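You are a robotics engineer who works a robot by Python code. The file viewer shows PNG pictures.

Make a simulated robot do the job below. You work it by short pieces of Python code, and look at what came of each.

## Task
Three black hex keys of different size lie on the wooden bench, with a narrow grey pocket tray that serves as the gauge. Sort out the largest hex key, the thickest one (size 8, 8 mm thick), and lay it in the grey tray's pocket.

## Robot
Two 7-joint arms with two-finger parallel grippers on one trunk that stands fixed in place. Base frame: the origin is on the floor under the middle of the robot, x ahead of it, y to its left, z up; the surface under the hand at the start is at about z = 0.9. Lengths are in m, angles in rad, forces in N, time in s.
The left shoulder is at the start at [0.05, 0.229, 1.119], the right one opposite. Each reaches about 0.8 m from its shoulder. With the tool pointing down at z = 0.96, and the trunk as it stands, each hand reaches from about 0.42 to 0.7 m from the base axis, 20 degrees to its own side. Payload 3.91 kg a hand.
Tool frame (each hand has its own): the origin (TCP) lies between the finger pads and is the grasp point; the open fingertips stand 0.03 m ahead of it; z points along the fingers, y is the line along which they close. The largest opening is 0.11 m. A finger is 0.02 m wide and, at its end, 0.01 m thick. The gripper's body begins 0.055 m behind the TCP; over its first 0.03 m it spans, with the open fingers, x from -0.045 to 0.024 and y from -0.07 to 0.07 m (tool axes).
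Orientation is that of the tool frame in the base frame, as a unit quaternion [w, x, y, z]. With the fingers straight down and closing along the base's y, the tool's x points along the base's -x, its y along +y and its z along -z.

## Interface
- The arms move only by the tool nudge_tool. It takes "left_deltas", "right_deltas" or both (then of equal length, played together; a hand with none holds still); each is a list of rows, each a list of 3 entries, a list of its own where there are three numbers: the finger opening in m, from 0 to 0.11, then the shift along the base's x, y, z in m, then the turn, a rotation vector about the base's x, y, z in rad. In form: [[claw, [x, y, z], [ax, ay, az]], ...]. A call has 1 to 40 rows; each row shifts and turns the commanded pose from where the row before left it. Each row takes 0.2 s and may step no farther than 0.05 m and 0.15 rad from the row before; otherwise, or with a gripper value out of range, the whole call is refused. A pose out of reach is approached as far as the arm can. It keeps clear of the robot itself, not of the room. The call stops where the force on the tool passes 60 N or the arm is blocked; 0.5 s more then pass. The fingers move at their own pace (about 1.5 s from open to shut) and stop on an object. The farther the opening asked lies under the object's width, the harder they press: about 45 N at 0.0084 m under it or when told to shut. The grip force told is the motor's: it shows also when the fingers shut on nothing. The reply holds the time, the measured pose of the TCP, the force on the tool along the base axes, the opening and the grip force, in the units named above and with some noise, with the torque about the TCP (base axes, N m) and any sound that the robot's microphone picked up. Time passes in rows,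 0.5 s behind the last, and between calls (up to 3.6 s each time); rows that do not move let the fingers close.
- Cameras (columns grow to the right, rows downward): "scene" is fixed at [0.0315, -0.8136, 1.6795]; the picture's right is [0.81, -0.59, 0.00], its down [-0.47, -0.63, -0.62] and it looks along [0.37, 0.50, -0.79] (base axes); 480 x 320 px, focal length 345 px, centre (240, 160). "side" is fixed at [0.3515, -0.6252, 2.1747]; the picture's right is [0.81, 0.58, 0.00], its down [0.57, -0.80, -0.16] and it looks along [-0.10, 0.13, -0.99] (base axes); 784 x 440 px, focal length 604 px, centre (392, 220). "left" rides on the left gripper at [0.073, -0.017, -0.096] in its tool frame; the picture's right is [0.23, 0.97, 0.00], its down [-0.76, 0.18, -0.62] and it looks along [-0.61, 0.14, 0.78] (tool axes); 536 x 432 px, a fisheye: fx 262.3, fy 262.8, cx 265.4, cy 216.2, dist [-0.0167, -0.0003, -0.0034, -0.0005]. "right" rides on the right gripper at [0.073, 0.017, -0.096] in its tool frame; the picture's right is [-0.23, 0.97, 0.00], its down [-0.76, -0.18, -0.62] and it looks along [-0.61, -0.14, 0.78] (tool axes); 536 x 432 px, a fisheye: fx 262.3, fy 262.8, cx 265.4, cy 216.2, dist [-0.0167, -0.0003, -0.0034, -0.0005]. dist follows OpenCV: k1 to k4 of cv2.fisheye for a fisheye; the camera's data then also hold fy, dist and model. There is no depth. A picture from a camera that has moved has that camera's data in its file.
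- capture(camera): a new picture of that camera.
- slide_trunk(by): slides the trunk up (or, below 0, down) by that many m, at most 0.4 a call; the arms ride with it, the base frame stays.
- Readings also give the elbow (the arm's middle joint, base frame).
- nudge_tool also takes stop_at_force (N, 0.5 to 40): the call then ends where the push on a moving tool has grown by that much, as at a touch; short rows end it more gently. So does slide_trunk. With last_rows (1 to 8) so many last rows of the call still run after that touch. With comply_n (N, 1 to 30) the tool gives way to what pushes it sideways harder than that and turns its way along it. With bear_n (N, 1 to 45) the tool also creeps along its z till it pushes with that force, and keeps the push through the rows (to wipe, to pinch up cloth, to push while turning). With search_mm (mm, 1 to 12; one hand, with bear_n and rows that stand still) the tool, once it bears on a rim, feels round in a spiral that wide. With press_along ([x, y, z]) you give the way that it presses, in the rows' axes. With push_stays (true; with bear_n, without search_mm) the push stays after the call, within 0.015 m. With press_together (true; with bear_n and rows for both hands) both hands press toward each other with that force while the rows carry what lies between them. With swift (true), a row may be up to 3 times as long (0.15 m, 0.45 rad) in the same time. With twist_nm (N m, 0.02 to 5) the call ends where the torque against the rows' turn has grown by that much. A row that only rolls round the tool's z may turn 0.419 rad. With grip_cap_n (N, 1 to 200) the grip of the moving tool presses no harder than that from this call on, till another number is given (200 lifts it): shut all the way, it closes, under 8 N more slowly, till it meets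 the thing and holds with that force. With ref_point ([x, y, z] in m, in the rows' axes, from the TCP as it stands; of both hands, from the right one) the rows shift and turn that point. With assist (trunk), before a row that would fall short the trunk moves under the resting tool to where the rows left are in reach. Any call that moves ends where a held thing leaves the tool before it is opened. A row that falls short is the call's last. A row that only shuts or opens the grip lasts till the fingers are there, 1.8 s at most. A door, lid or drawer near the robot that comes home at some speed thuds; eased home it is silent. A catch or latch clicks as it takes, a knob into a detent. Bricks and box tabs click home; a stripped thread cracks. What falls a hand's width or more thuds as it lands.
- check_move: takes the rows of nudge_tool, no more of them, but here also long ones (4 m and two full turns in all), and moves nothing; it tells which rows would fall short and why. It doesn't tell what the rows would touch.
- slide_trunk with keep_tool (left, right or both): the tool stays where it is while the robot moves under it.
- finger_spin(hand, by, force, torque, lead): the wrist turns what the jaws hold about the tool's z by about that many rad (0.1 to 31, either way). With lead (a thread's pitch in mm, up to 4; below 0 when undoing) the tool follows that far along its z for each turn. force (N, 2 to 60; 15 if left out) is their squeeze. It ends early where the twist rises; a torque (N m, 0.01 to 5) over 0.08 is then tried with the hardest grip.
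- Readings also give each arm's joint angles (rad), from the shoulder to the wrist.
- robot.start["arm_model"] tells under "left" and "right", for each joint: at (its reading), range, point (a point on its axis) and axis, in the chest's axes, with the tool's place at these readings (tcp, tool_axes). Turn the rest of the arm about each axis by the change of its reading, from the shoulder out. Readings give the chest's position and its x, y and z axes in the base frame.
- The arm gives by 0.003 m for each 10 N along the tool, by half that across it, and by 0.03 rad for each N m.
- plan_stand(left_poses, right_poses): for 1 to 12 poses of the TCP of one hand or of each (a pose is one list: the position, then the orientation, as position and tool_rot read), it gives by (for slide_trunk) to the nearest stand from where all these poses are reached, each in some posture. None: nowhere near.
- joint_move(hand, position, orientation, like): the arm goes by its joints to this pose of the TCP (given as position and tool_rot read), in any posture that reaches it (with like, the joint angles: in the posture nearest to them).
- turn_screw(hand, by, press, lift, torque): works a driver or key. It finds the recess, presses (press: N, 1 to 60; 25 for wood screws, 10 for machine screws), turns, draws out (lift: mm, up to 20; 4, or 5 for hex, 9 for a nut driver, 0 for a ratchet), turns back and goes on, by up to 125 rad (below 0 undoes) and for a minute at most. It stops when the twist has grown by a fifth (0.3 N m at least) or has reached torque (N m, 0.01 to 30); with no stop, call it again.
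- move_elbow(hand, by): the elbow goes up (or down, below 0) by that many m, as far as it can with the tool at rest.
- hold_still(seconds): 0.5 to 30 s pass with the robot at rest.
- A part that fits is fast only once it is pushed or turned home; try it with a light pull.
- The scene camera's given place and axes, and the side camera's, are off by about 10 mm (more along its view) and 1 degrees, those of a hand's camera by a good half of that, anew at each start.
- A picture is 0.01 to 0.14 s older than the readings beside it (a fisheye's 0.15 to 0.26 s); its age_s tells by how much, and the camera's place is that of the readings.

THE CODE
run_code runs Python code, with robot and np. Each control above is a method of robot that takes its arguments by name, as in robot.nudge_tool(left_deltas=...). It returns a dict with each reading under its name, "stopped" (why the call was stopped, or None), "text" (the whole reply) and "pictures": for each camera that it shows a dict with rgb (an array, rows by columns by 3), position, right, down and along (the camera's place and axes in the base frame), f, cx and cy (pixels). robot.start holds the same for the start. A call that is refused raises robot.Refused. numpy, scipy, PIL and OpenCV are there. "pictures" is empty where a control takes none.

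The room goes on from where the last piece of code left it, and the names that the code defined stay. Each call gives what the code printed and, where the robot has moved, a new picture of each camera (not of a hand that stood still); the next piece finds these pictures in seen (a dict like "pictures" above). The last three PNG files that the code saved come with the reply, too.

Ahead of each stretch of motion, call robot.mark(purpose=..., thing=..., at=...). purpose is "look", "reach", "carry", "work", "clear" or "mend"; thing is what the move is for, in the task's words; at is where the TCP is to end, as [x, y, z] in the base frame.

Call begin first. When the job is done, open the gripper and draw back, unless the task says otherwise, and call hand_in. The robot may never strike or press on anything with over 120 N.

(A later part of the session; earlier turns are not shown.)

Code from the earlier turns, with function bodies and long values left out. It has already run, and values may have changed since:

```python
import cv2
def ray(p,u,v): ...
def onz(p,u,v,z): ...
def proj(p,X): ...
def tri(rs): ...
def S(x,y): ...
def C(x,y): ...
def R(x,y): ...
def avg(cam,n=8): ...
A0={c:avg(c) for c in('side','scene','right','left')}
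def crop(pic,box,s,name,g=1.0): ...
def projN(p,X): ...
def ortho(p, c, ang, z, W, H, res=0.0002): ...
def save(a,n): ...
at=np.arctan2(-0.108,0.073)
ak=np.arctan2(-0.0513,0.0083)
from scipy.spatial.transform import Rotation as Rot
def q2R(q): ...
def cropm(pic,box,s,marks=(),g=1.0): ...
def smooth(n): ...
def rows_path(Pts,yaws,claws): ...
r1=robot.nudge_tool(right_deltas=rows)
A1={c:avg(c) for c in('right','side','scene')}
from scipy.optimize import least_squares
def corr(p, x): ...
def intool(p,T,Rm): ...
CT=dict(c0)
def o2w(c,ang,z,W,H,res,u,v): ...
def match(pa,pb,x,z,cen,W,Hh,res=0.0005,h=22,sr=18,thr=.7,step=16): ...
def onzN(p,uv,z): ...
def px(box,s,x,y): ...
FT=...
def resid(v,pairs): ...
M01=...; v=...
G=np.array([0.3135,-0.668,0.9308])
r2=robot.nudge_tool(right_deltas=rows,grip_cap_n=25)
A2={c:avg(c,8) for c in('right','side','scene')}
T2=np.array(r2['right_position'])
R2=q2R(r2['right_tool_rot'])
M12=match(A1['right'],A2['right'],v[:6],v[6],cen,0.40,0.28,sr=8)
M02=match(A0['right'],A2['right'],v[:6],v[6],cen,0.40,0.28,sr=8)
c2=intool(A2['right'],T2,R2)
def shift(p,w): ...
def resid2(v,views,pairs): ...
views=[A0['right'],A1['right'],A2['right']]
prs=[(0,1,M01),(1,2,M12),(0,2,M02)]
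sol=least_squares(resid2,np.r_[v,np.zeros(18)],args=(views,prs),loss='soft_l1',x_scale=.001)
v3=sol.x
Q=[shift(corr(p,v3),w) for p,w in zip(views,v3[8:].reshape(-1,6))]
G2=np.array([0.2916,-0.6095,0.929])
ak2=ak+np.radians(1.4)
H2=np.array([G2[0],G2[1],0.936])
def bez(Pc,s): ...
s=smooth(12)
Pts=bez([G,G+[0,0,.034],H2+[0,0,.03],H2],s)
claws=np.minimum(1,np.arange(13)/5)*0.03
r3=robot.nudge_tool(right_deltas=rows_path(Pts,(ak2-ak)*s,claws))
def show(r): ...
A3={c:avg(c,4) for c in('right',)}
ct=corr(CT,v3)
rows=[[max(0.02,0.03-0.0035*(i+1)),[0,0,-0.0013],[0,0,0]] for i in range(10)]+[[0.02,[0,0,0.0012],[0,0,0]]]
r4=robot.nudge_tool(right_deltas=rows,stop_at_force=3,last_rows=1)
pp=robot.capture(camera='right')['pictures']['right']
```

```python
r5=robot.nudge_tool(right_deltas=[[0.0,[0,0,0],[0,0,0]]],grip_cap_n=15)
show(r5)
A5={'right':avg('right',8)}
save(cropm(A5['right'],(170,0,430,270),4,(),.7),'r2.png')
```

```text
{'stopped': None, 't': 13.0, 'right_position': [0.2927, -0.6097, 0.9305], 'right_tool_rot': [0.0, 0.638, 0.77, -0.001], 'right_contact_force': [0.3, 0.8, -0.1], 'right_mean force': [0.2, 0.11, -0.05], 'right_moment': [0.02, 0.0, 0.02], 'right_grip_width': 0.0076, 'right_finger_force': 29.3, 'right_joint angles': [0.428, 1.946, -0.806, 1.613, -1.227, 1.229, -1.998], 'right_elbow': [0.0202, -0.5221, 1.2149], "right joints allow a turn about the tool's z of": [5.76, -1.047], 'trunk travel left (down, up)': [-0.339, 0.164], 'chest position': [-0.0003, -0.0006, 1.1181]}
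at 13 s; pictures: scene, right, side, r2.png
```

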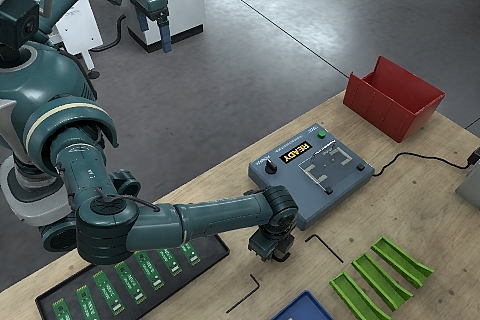

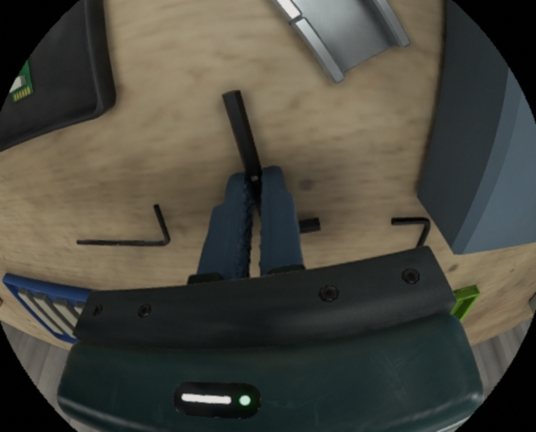

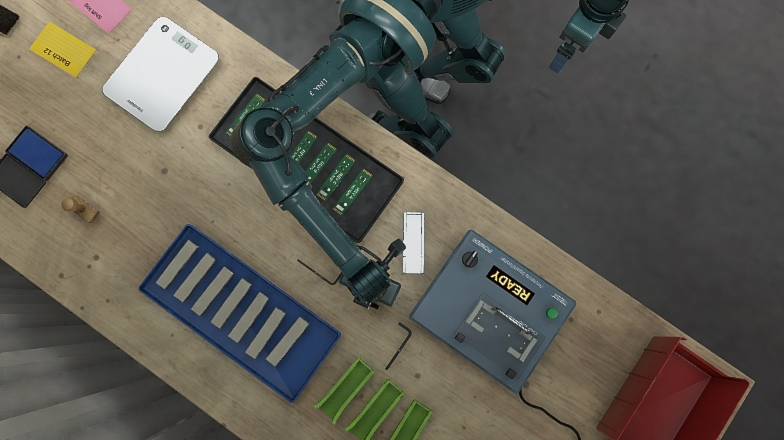

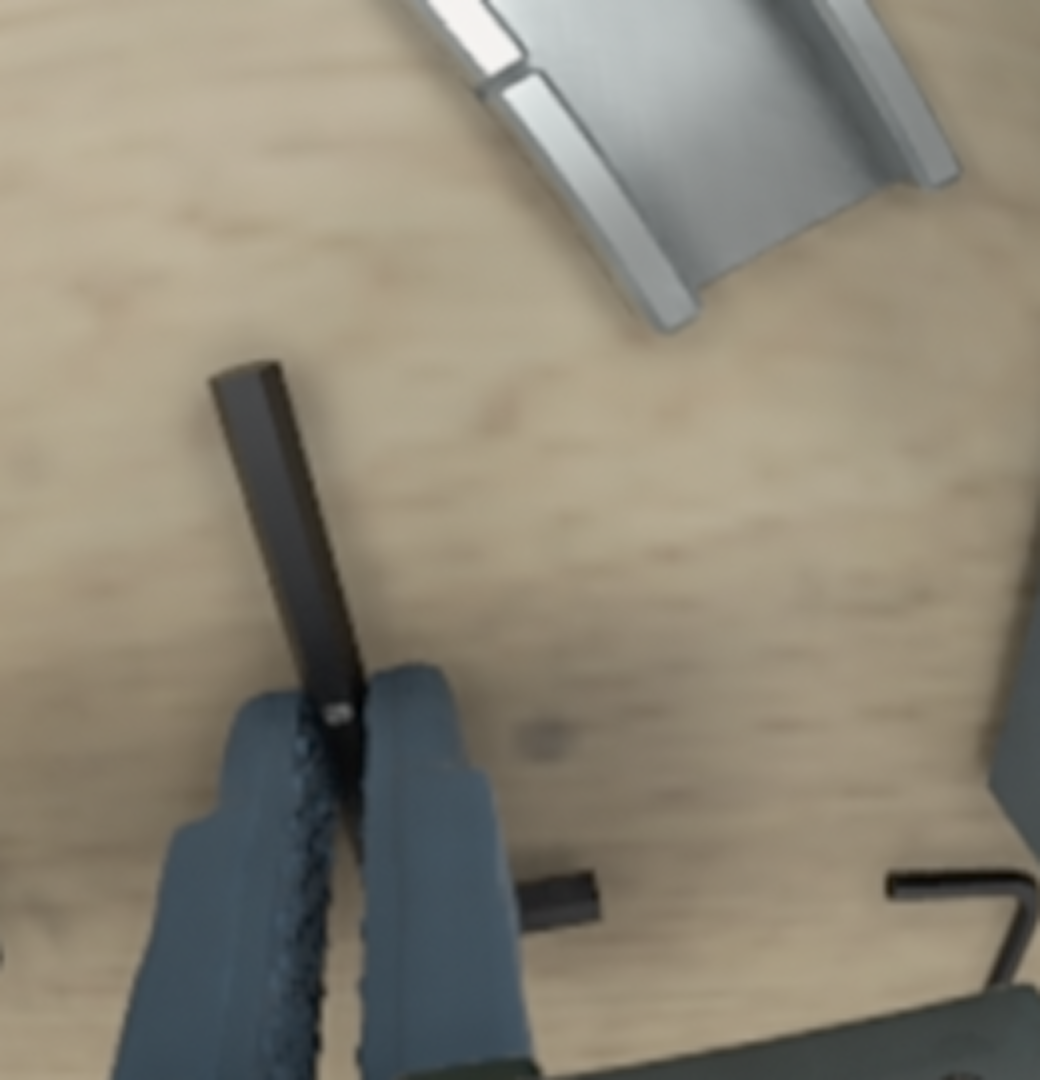

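```python
def fromtcp(p,r,wt=0.7):
    T=np.array(r['right_position']); Rm=q2R(r['right_tool_rot']); q=dict(p)
    q['position']=wt*(T+Rm@CT['position'])+(1-wt)*p['position']; return q
CT['position']=np.array([0.073,0.017,-0.096])
views=[fromtcp(A0['right'],robot.start),fromtcp(A1['right'],r1),fromtcp(A2['right'],r2),fromtcp(A3['right'],r3),fromtcp(A5['right'],r5)]
prs=[(a,b,match(views[a],views[b],v[:6],.8993,(0.31,-0.61),0.40,0.34,sr=8)) for a in range(5) for b in range(a+1,5)]
print([len(p[2]) for p in prs])
def resid3(v,views,prs): return np.r_[resid2(v,views,prs),(v[6]-.8993)/.0005]
sol=least_squares(resid3,np.r_[v,np.zeros(30)],args=(views,prs),loss='soft_l1',x_scale=.001); v4=sol.x
print(v4[:8]); print(v4[8:].reshape(-1,6))
Q=[shift(corr(p,v4),w) for p,w in zip(views,v4[8:].reshape(-1,6))]; zt=v4[6]
c=(0.3145,-0.4885)
save(np.hstack([ortho(Q[i],c,at,zt+.011,0.06,0.15,0.000125) for i in(0,3,4)]),'o.png')
print('markL',tri([ray(Q[0],*R(579,346)),ray(Q[4],*px((170,0),4,512,75))]))
print('frontL',tri([ray(Q[0],*R(521,429)),ray(Q[4],*px((170,0),4,683,327))]))
print('frontR',tri([ray(Q[0],*R(615,499)),ray(Q[4],*px((170,0),4,946,183))]))
```

```text
[376, 319, 208, 208, 402, 230, 249, 217, 218, 267]
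[ 0.005  -0.0011 -0.0017  0.0051 -0.003  -0.0054  0.8992  0.0094]
[[-0.0009 -0.0035 -0.0003  0.0052  0.0006  0.0014]
 [ 0.0001  0.0002 -0.0012  0.0013  0.0004 -0.0009]
 [ 0.0009  0.0003  0.0003 -0.     -0.0003 -0.0005]
 [-0.0001  0.0002  0.0012 -0.0004  0.0009 -0.0005]
 [ 0.0001  0.0002  0.0004 -0.0004  0.0013 -0.0002]]
markL (array([ 0.3137, -0.523 ,  0.9129]), [0.0004, 0.0004])
frontL (array([ 0.3326, -0.5513,  0.9089]), [0.0002, 0.0002])
frontR (array([ 0.363 , -0.5294,  0.9117]), [0.0003, 0.0003])
at 13 s; pictures: o.png
```

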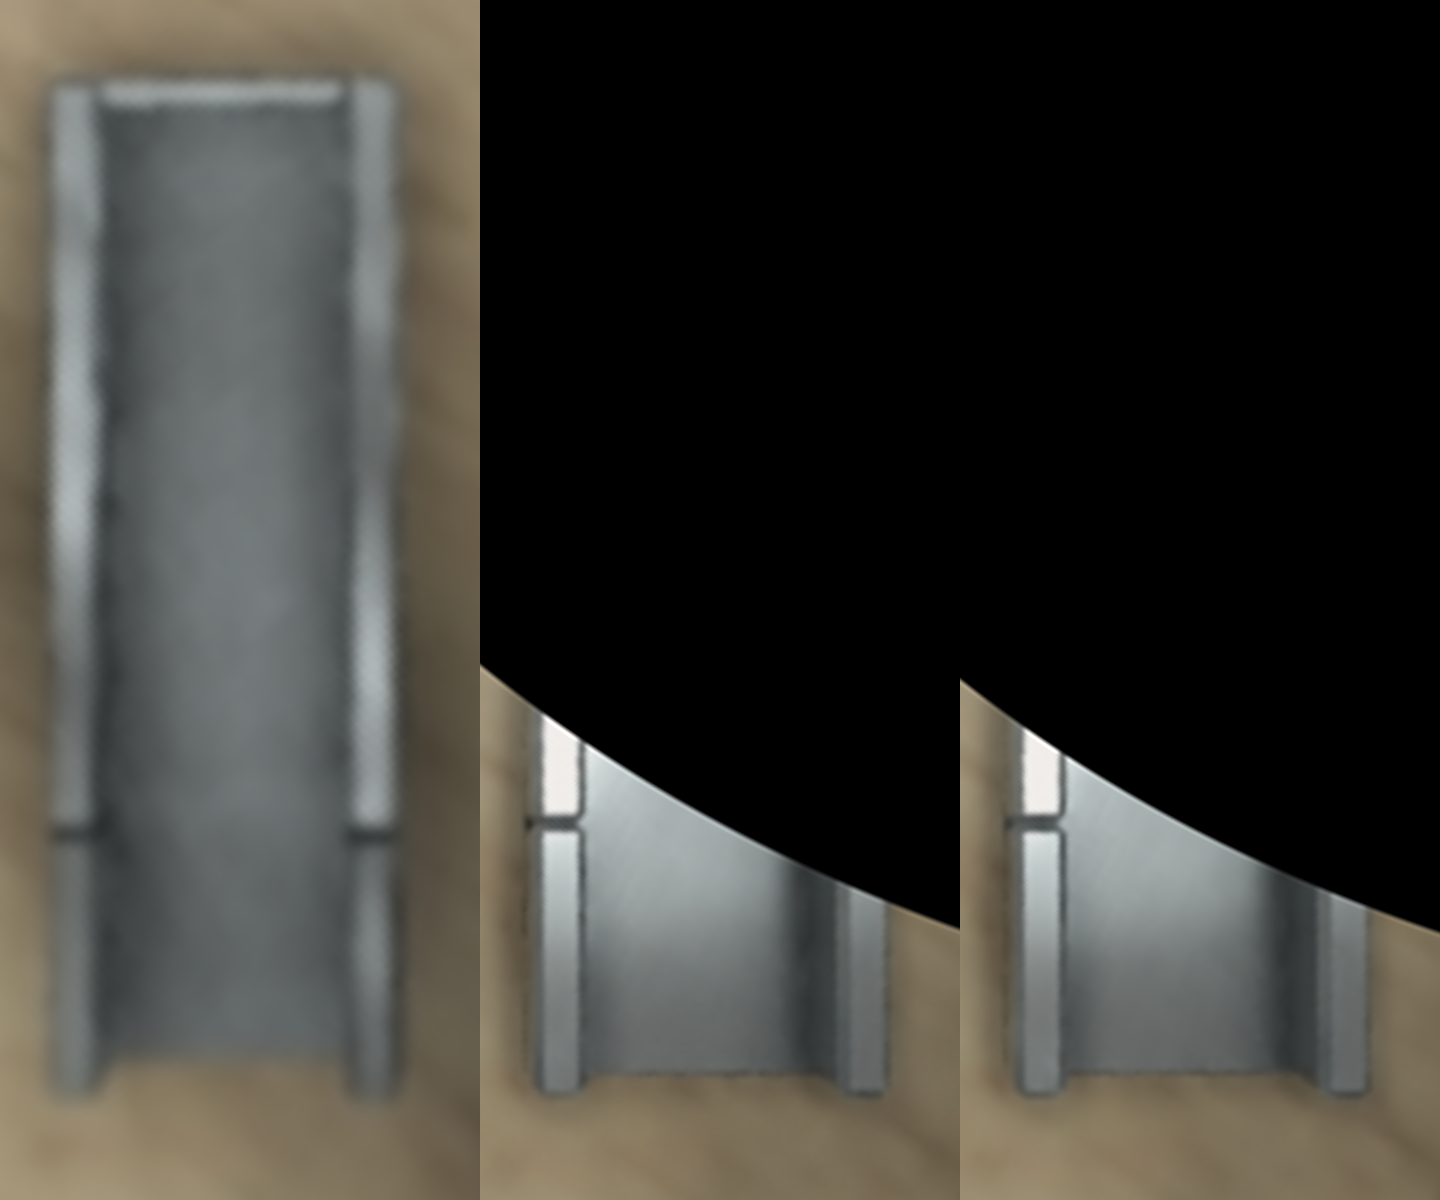

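```python
from scipy.ndimage import gaussian_filter1d
rs=0.0001; kc=(0.2916,-0.6095)
ok=ortho(Q[2],kc,ak2,zt+.004,0.08,0.10,rs)
g=ok[...,0]-0.5*ok[...,2]
bg=cv2.dilate(cv2.GaussianBlur(g,(0,0),2),np.ones((21,21))); fg=cv2.erode(cv2.GaussianBlur(g,(0,0),2),np.ones((21,21)))
m=((g<(bg+fg)/2)&(bg-fg>25))|(g<35)
d=np.array([np.cos(ak2),np.sin(ak2),0]); rr=np.array([-np.sin(ak2),np.cos(ak2),0])
print('cam in key frame',(Q[2]['position']-np.r_[kc,zt+.004])@np.array([rr,d,[0,0,1]]).T)
vis=(255*(ok/255)**.7).astype(np.uint8).copy()
cs,_=cv2.findContours(m.astype(np.uint8),cv2.RETR_LIST,cv2.CHAIN_APPROX_NONE); cv2.drawContours(vis,cs,-1,(255,0,0),1)
save(cv2.resize(vis[550:950,320:760],None,fx=2.5,fy=2.5,interpolation=cv2.INTER_CUBIC),'k.png')
ot=ortho(Q[4],(0.3145+0.045*np.cos(at),-0.4885+0.045*np.sin(at)),at,zt+.012,0.06,0.05,0.00005)
save(ot,'t.png')
ct=corr(CT,v4); ct['f32']=A5['right']['f32']
# key in the tool frame, seen from above: picture down = -x, right = +y
us=(np.arange(640)-240)*.000125; vs=(np.arange(960)-520)*.000125
X=np.stack(np.broadcast_arrays(-vs[:,None],us[None,:],0.9305-zt-.004),-1)
uv=projN(ct,X).astype(np.float32); save(255*(cv2.remap(ct['f32'],uv[...,0],uv[...,1],cv2.INTER_CUBIC).clip(0,255)/255)**.6,'h.png')
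```

```text
cam in key frame [ 0.0349 -0.0119  0.1245]
at 13 s; pictures: k.png, t.png, h.png
```

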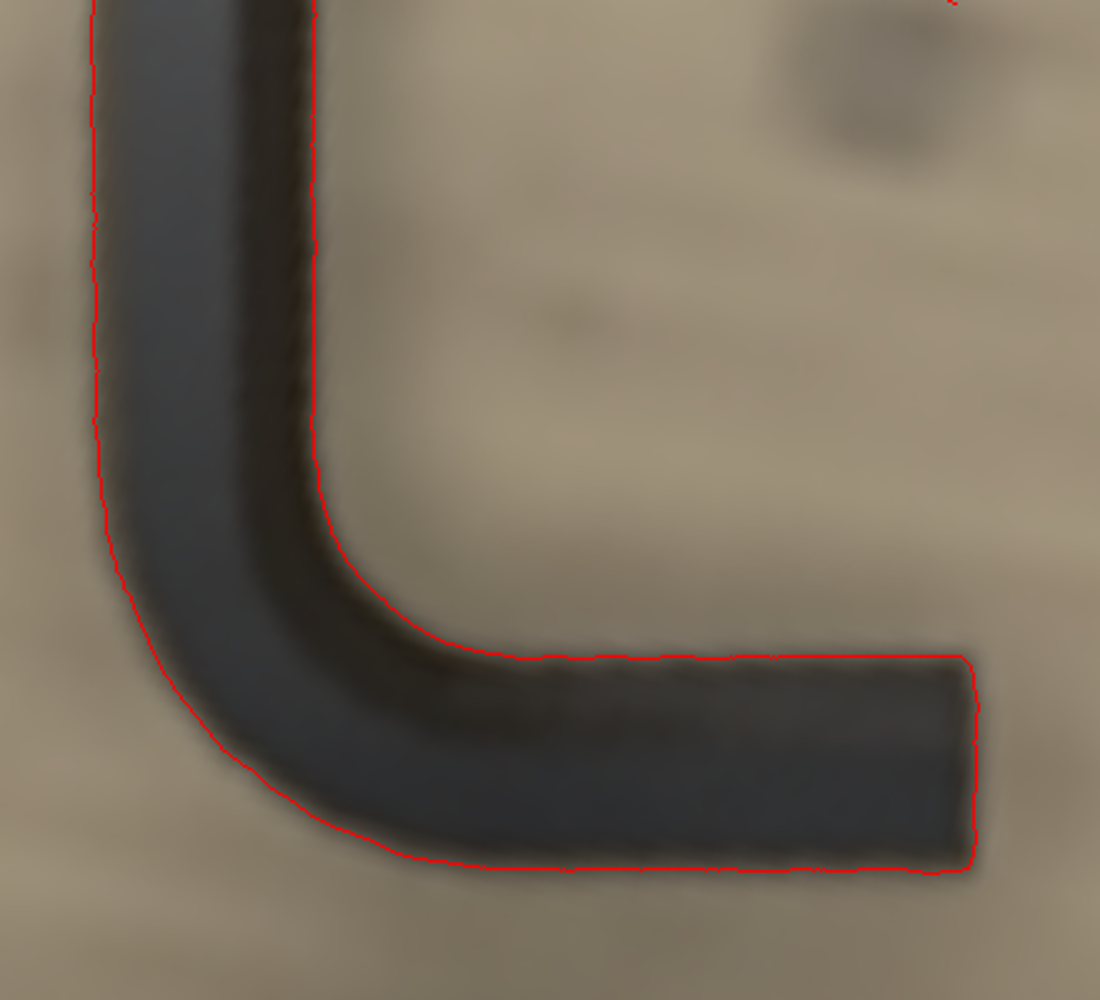

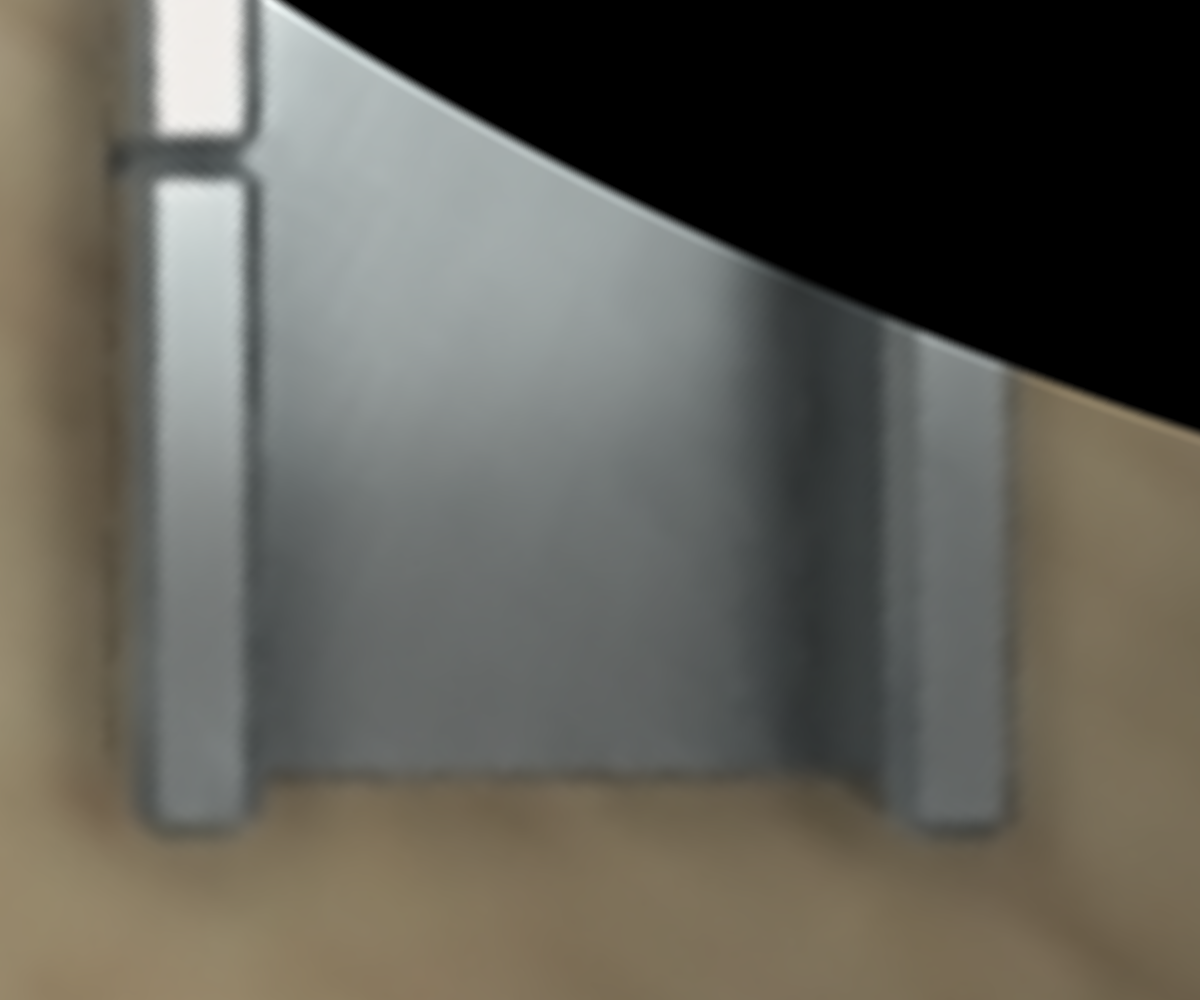

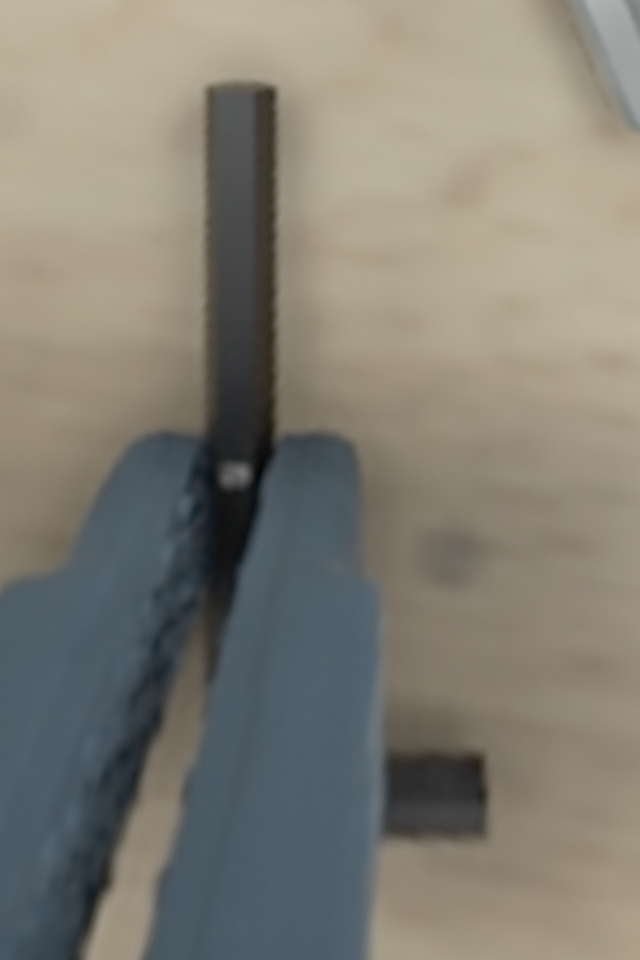

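```python
da=np.array([np.cos(at),np.sin(at),0]); dl=np.array([-np.sin(at),np.cos(at),0])
PL=np.array([0.3145,-0.4885,0.9428])-0.0061*da-0.0106*dl; ap=at-np.radians(2)
robot.mark(purpose='carry',thing='largest hex key',at=PL.tolist())
S0=np.array([0.2925,-0.6096,0.9305]); H3=PL+[0,0,0.008]
s=smooth(16); Pts=bez([S0,S0+[0,0,.055],H3+[0,0,.03],H3],s); sy=3*s**2-2*s**3
rows=rows_path(Pts,(ap-ak2)*sy,0*s)
print(PL,robot.check_move(right_deltas=rows)['text'])
r6=robot.nudge_tool(right_deltas=rows); show(r6)
A6={'right':avg('right',8)}
save(cropm(A6['right'],(150,30,400,290),4,(),.7),'r2.png')
```

```text
[ 0.3023 -0.4894  0.9428] every row is in reach
{'stopped': None, 't': 16.6, 'right_position': [0.3007, -0.4894, 0.9516], 'right_tool_rot': [0.002, 0.485, 0.875, 0.001], 'right_contact_force': [-0.3, 0.7, 0.1], 'right_moment': [-0.01, 0.01, -0.02], 'right_grip_width': 0.0076, 'right_finger_force': 29.4, 'right_joint angles': [0.447, 1.991, -0.672, 2.005, -1.293, 1.251, -1.965], 'right_elbow': [0.0113, -0.5156, 1.2301], "right joints allow a turn about the tool's z of": [5.411, -1.047], 'trunk travel left (down, up)': [-0.339, 0.164], 'chest position': [-0.0003, -0.0006, 1.1181]}
at 17 s; pictures: scene, right, side, r2.png
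```

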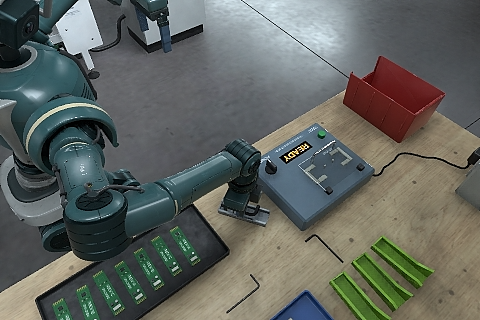

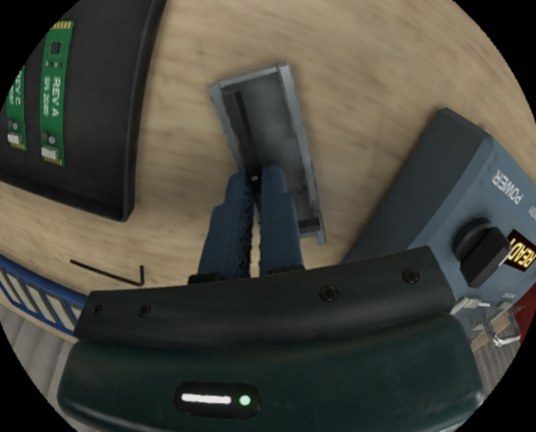

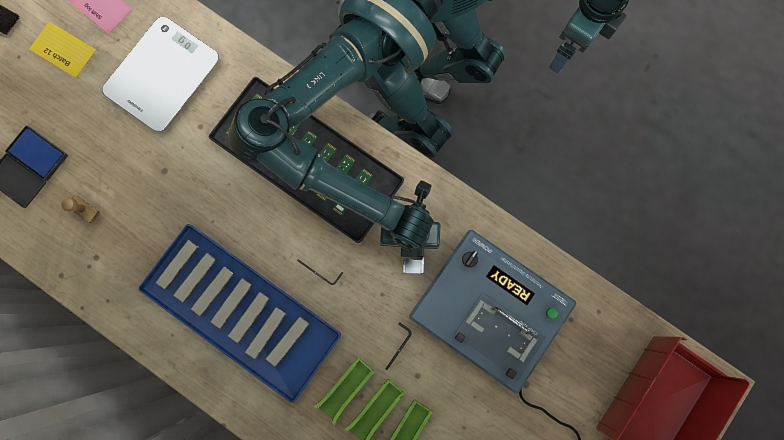

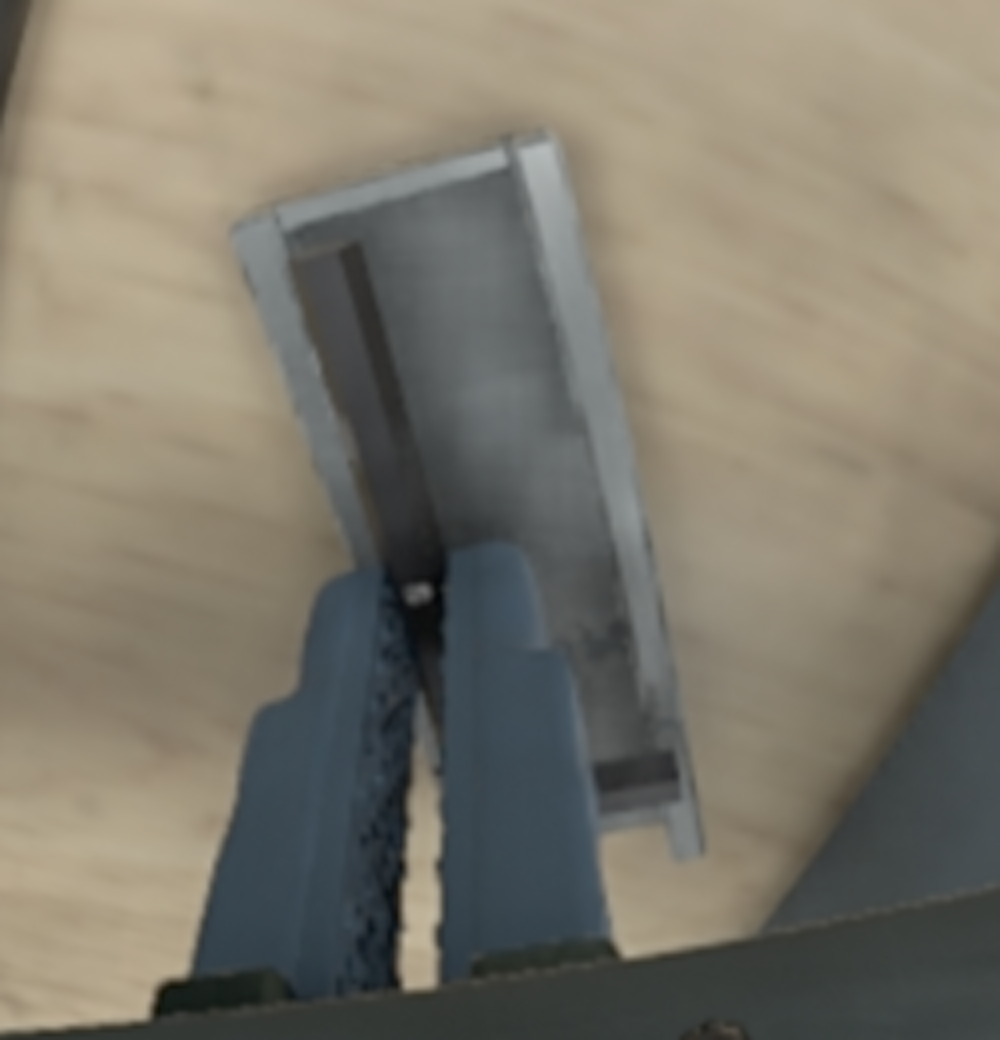

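```python
def toolortho(img,z,res=.000125):
    us=(np.arange(560)-200)*res; vs=(np.arange(1150)-540)*res
    X=np.stack(np.broadcast_arrays(-vs[:,None],us[None,:],z),-1)
    uv=projN(ct,X).astype(np.float32)
    return (255*(cv2.remap(img,uv[...,0],uv[...,1],cv2.INTER_CUBIC).clip(0,255)/255)**.7).astype(np.uint8).copy()
th=np.linspace(0,np.pi/2,12)
out=np.array([(0,-4.62)]+[(77.4+16.62*np.sin(t),12-16.62*np.cos(t)) for t in th]+[(94,31.1),(84.8,31.1)]+[(77.4+7.38*np.sin(t),12-7.38*np.cos(t)) for t in th[::-1]]+[(0,4.62)])
poly=np.c_[200+(out[:,1]+.1)*8,540+(out[:,0]-54.1)*8].round().astype(np.int32)
ims=[]
for z in(0.0273,0.9514-0.9113):
    o=toolortho(A6['right']['f32'],z); cv2.polylines(o,[poly],True,(255,0,0),1); ims.append(o)
save(np.hstack(ims),'h.png')
print(A6['right']['position'])
```

```text
[ 0.2766 -0.4191  1.0469]
at 17 s; pictures: h.png
```

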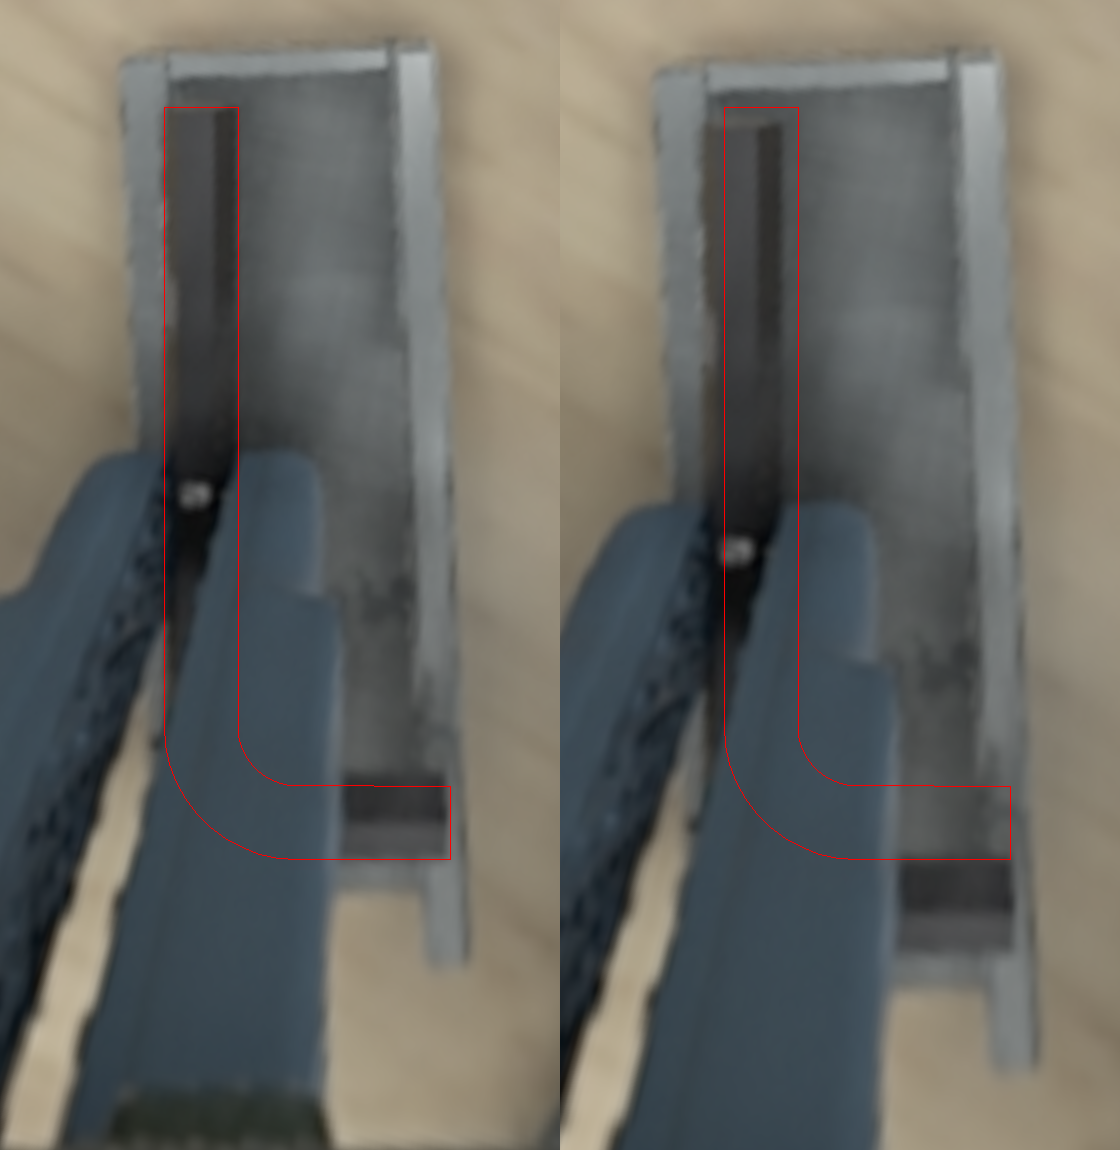

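```python
dv=0.0019*dl+0.0009*da
fr=np.array([.3,.4,.3,0,0,0]); fz=np.array([.0015,.002,.002,.0015,.001,.0006])
rows=[[0.0,(dv*a+[0,0,-b]).tolist(),[0,0,0]] for a,b in zip(fr,fz)]
r7=robot.nudge_tool(right_deltas=rows,stop_at_force=2.5); show(r7)
A7={'right':avg('right',8)}
ims=[]
for z in(0.0273,r7['right_position'][2]-0.9110):
    o=toolortho(A7['right']['f32'],z); cv2.polylines(o,[poly],True,(255,0,0),1); ims.append(o)
save(np.hstack(ims),'h.png')
```

```text
{'stopped': "stopped in row 6 (right hand): the force on the tool changed by as much as was asked; the commanded pose now lies on the row's line, as far along as the tool got", 't': 18.4, 'right_position': [0.3042, -0.4896, 0.9468], 'right_tool_rot': [0.002, 0.485, 0.875, 0.001], 'right_contact_force': [-0.6, 0.4, 0.7], 'right_moment': [0.01, 0.0, 0.01], 'right_grip_width': 0.0076, 'right_finger_force': 29.3, 'right_joint angles': [0.435, 1.972, -0.668, 2.0, -1.309, 1.244, -1.955], 'right_elbow': [0.0197, -0.5194, 1.2276], "right joints allow a turn about the tool's z of": [5.411, -1.047], 'trunk travel left (down, up)': [-0.339, 0.164], 'chest position': [-0.0003, -0.0006, 1.118], 'stopped in row 6 (right hand)': "the force on the tool changed by as much as was asked; the commanded pose now lies on the row's line, as far along as the tool got"}
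at 18 s; pictures: scene, right, side, h.png
```

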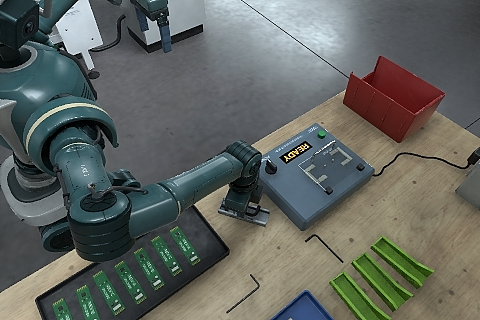

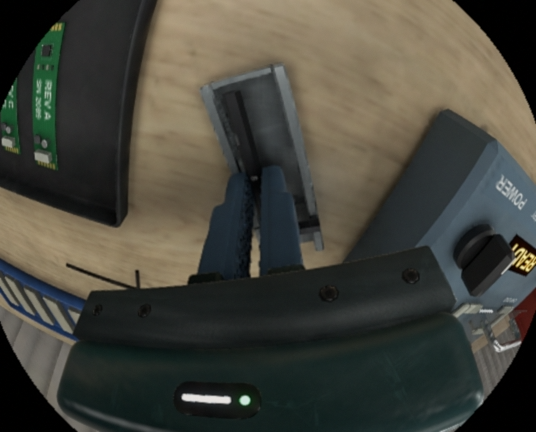

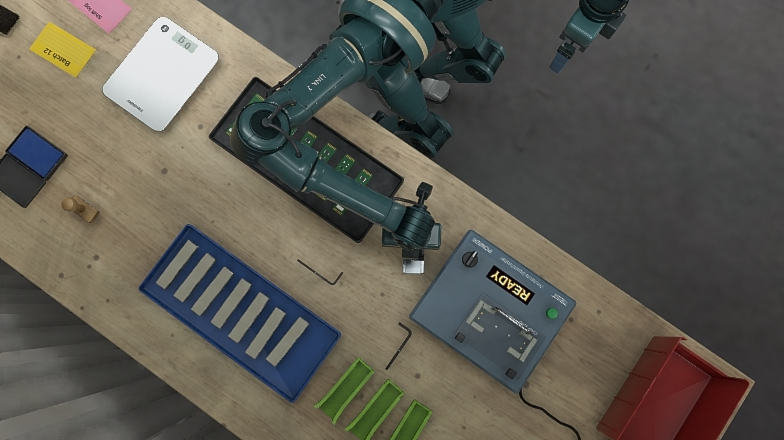

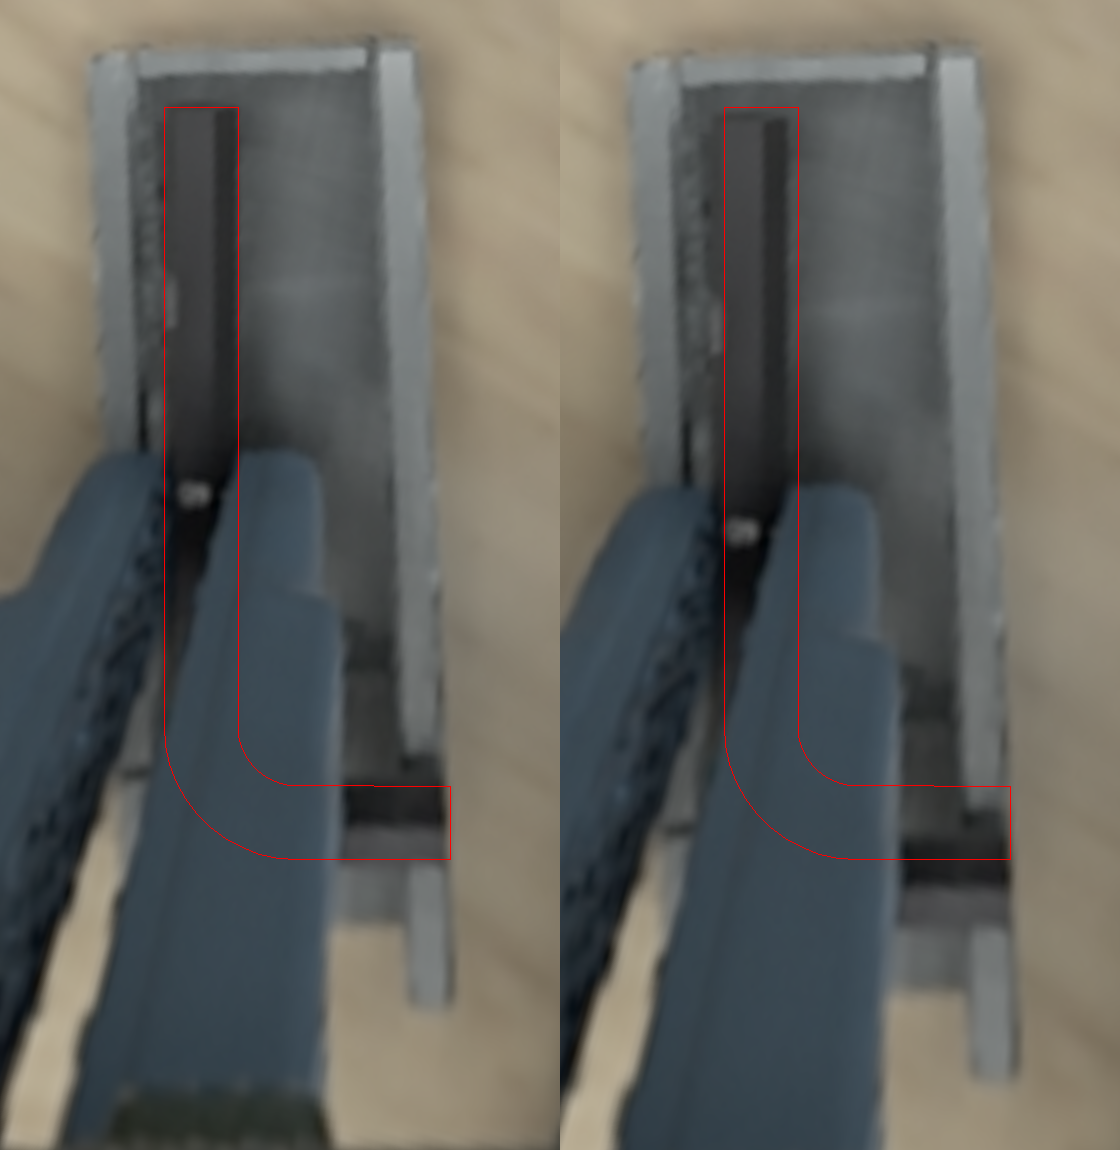

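```python
views7=views+[fromtcp(A6['right'],r6),fromtcp(A7['right'],r7)]
prs7=prs+[(a,b,match(views7[a],views7[b],v4[:6],.8993,(0.31,-0.50),0.36,0.40,sr=10,h=18,step=12)) for b in(5,6) for a in range(b)]
prs7=[p for p in prs7 if len(p[2])>4]; print([(a,b,len(M)) for a,b,M in prs7])
sol=least_squares(resid3,np.r_[v4,np.zeros(12)],args=(views7,prs7),loss='soft_l1',x_scale=.001); v5=sol.x
print(v5[:8]); print(v5[8:].reshape(-1,6))
Q=[shift(corr(p,v5),w) for p,w in zip(views7,v5[8:].reshape(-1,6))]; zt=v5[6]
cc=(0.3145+0.04*np.cos(at),-0.4885+0.04*np.sin(at))
rowsI=[]
for z in(.912,.915):
    o=np.hstack([255*(ortho(Q[i],cc,at,z,0.06,0.06,0.00015)/255)**.7 for i in(0,4,5,6)]).astype(np.uint8).copy()
    rowsI.append(o)
save(np.vstack(rowsI),'o.png')
print(A7['right']['position'])
for i in (0,4,5,6): print((Q[i]['position']-np.r_[cc,0])@np.array([dl,da,[0,0,1]]).T)
As=avg('scene',8); save(np.vstack([cropm(A0['scene'],(205,185,285,235),12),cropm(As,(205,185,285,235),12)]),'scene.png')
```

```text
[(0, 1, 376), (0, 2, 319), (0, 3, 208), (0, 4, 208), (1, 2, 402), (1, 3, 230), (1, 4, 249), (2, 3, 217), (2, 4, 218), (3, 4, 267), (0, 5, 566), (1, 5, 207), (2, 5, 190), (3, 5, 227), (4, 5, 226), (0, 6, 542), (1, 6, 202), (2, 6, 182), (3, 6, 225), (4, 6, 226), (5, 6, 622)]
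[ 0.0049 -0.0012 -0.0016  0.0048 -0.0028 -0.0046  0.8993  0.0093]
[[-0.0009 -0.0035 -0.0006  0.005   0.0005  0.0007]
 [-0.      0.0006 -0.0012  0.0018  0.0004 -0.0016]
 [ 0.0009  0.0007  0.0003  0.0004 -0.0001 -0.0012]
 [ 0.      0.0005  0.0012 -0.0001  0.0013 -0.0013]
 [ 0.0002  0.0005  0.0004 -0.0001  0.0016 -0.0009]
 [ 0.0003 -0.0015  0.0003  0.0001  0.0004  0.0014]
 [-0.0008 -0.0004 -0.0007 -0.0007 -0.0015  0.0014]]
[ 0.2807 -0.4197  1.041 ]
[ 0.0265 -0.1143  1.2065]
[-0.0361 -0.0107  1.0275]
[ 0.012  -0.1184  1.0482]
[ 0.0146 -0.1176  1.042 ]
at 18 s; pictures: o.png, scene.png
```

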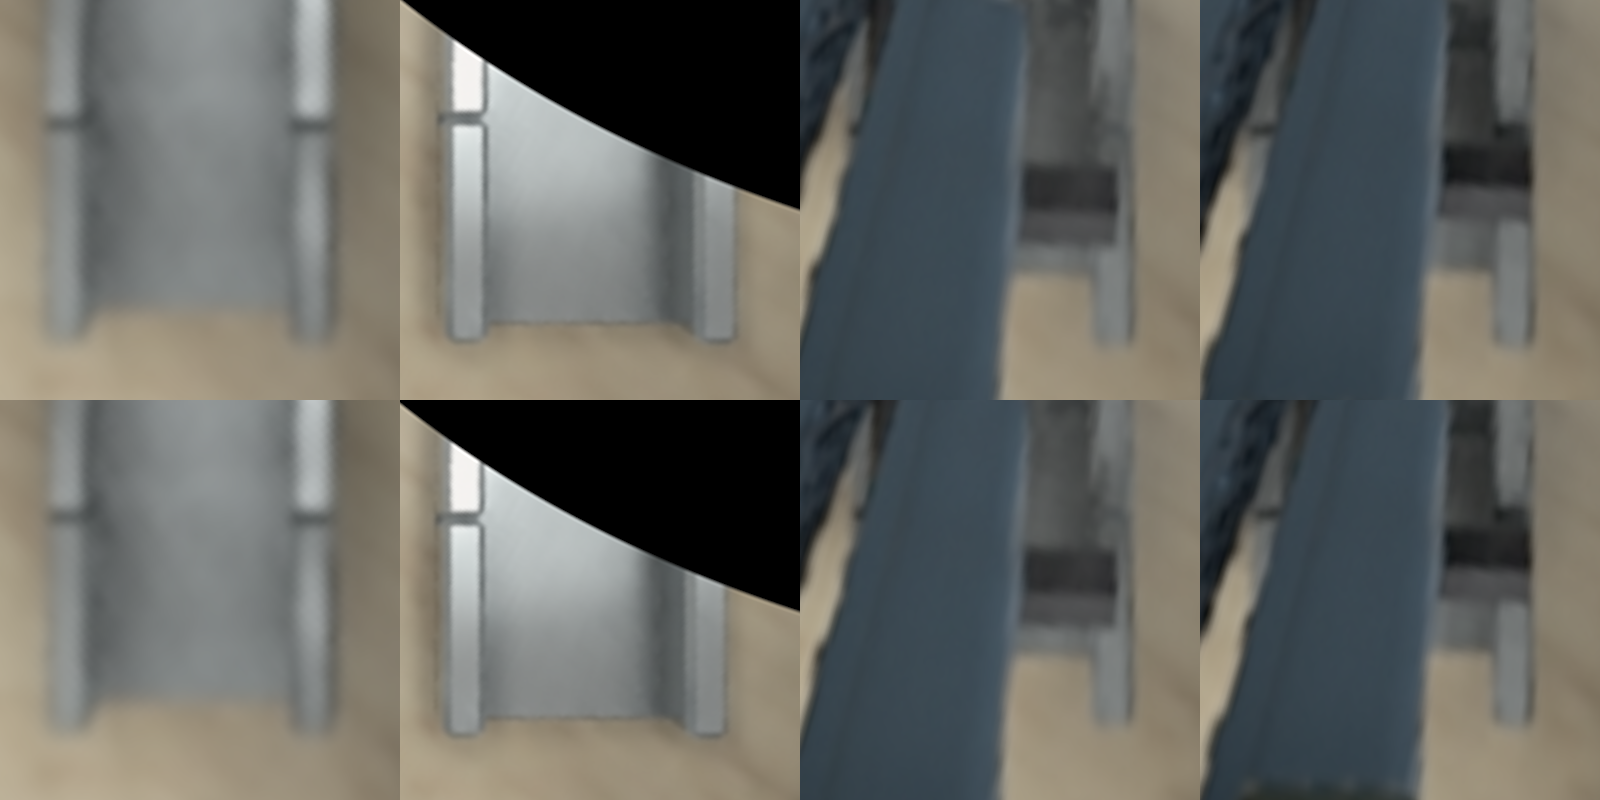

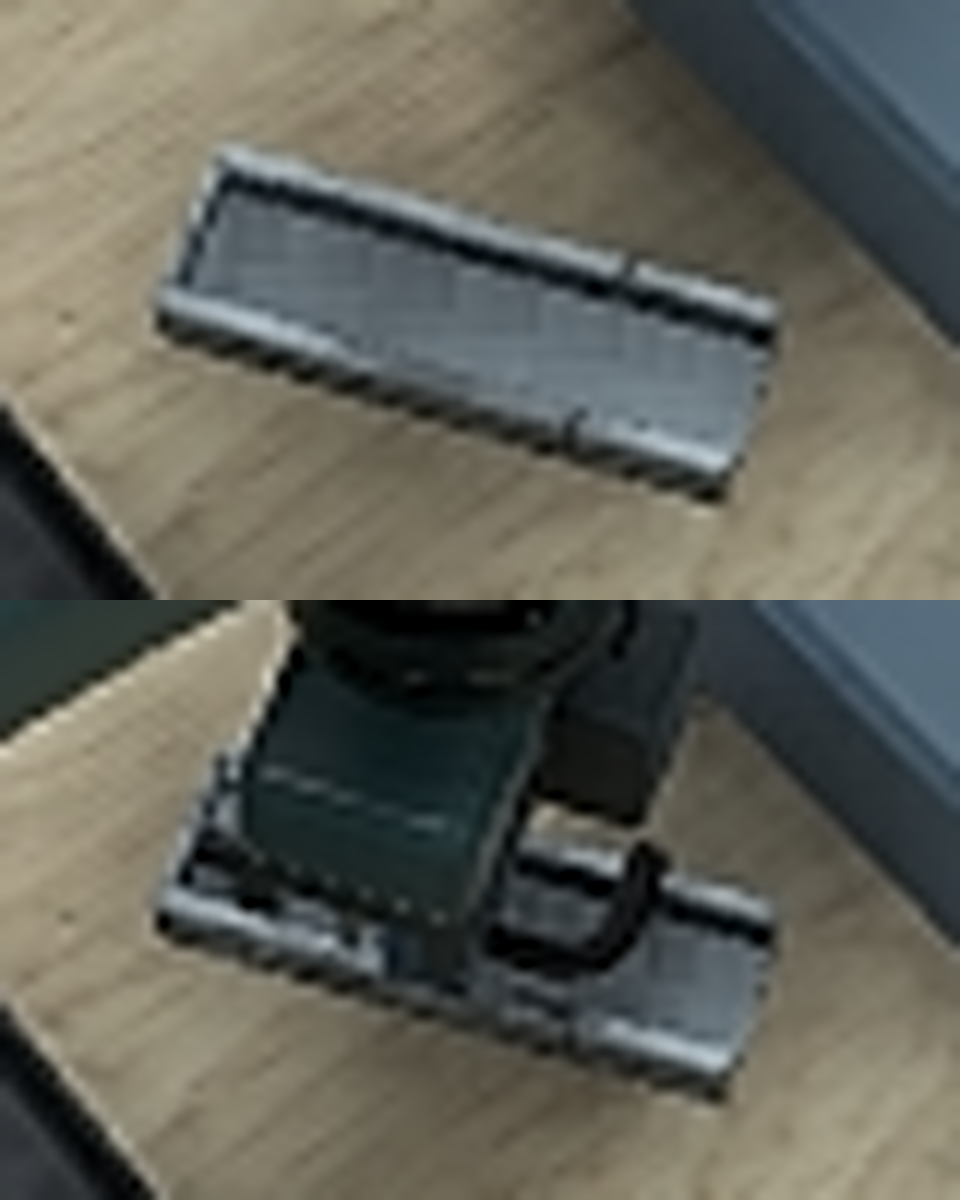

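```python
UP=[0.304,-0.485,1.07]
robot.mark(purpose='clear',thing='largest hex key',at=UP)
r8=robot.nudge_tool(right_deltas=[[0.022,[0,0,0],[0,0,0]]]); show(r8)
A8={'right':avg('right',6),'scene':avg('scene',6)}
save(cropm(A8['right'],(150,30,400,290),4,(),.7),'r2.png')
save(cropm(A8['scene'],(205,185,285,235),12),'scene.png')
```

```text
{'stopped': None, 't': 19.1, 'right_position': [0.3042, -0.4896, 0.9467], 'right_tool_rot': [0.002, 0.485, 0.875, 0.001], 'right_contact_force': [-0.2, 0.0, 0.0], 'right_mean force': [-0.13, 0.35, -0.34], 'right_moment': [0.03, 0.0, 0.02], 'right_grip_width': 0.0217, 'right_finger_force': 0.0, 'right_joint angles': [0.435, 1.972, -0.667, 2.0, -1.309, 1.244, -1.955], 'right_elbow': [0.0197, -0.5194, 1.2276], "right joints allow a turn about the tool's z of": [5.411, -1.047], 'trunk travel left (down, up)': [-0.339, 0.164], 'chest position': [-0.0003, -0.0006, 1.1181]}
at 19 s; pictures: scene, right, side, r2.png, scene.png
```

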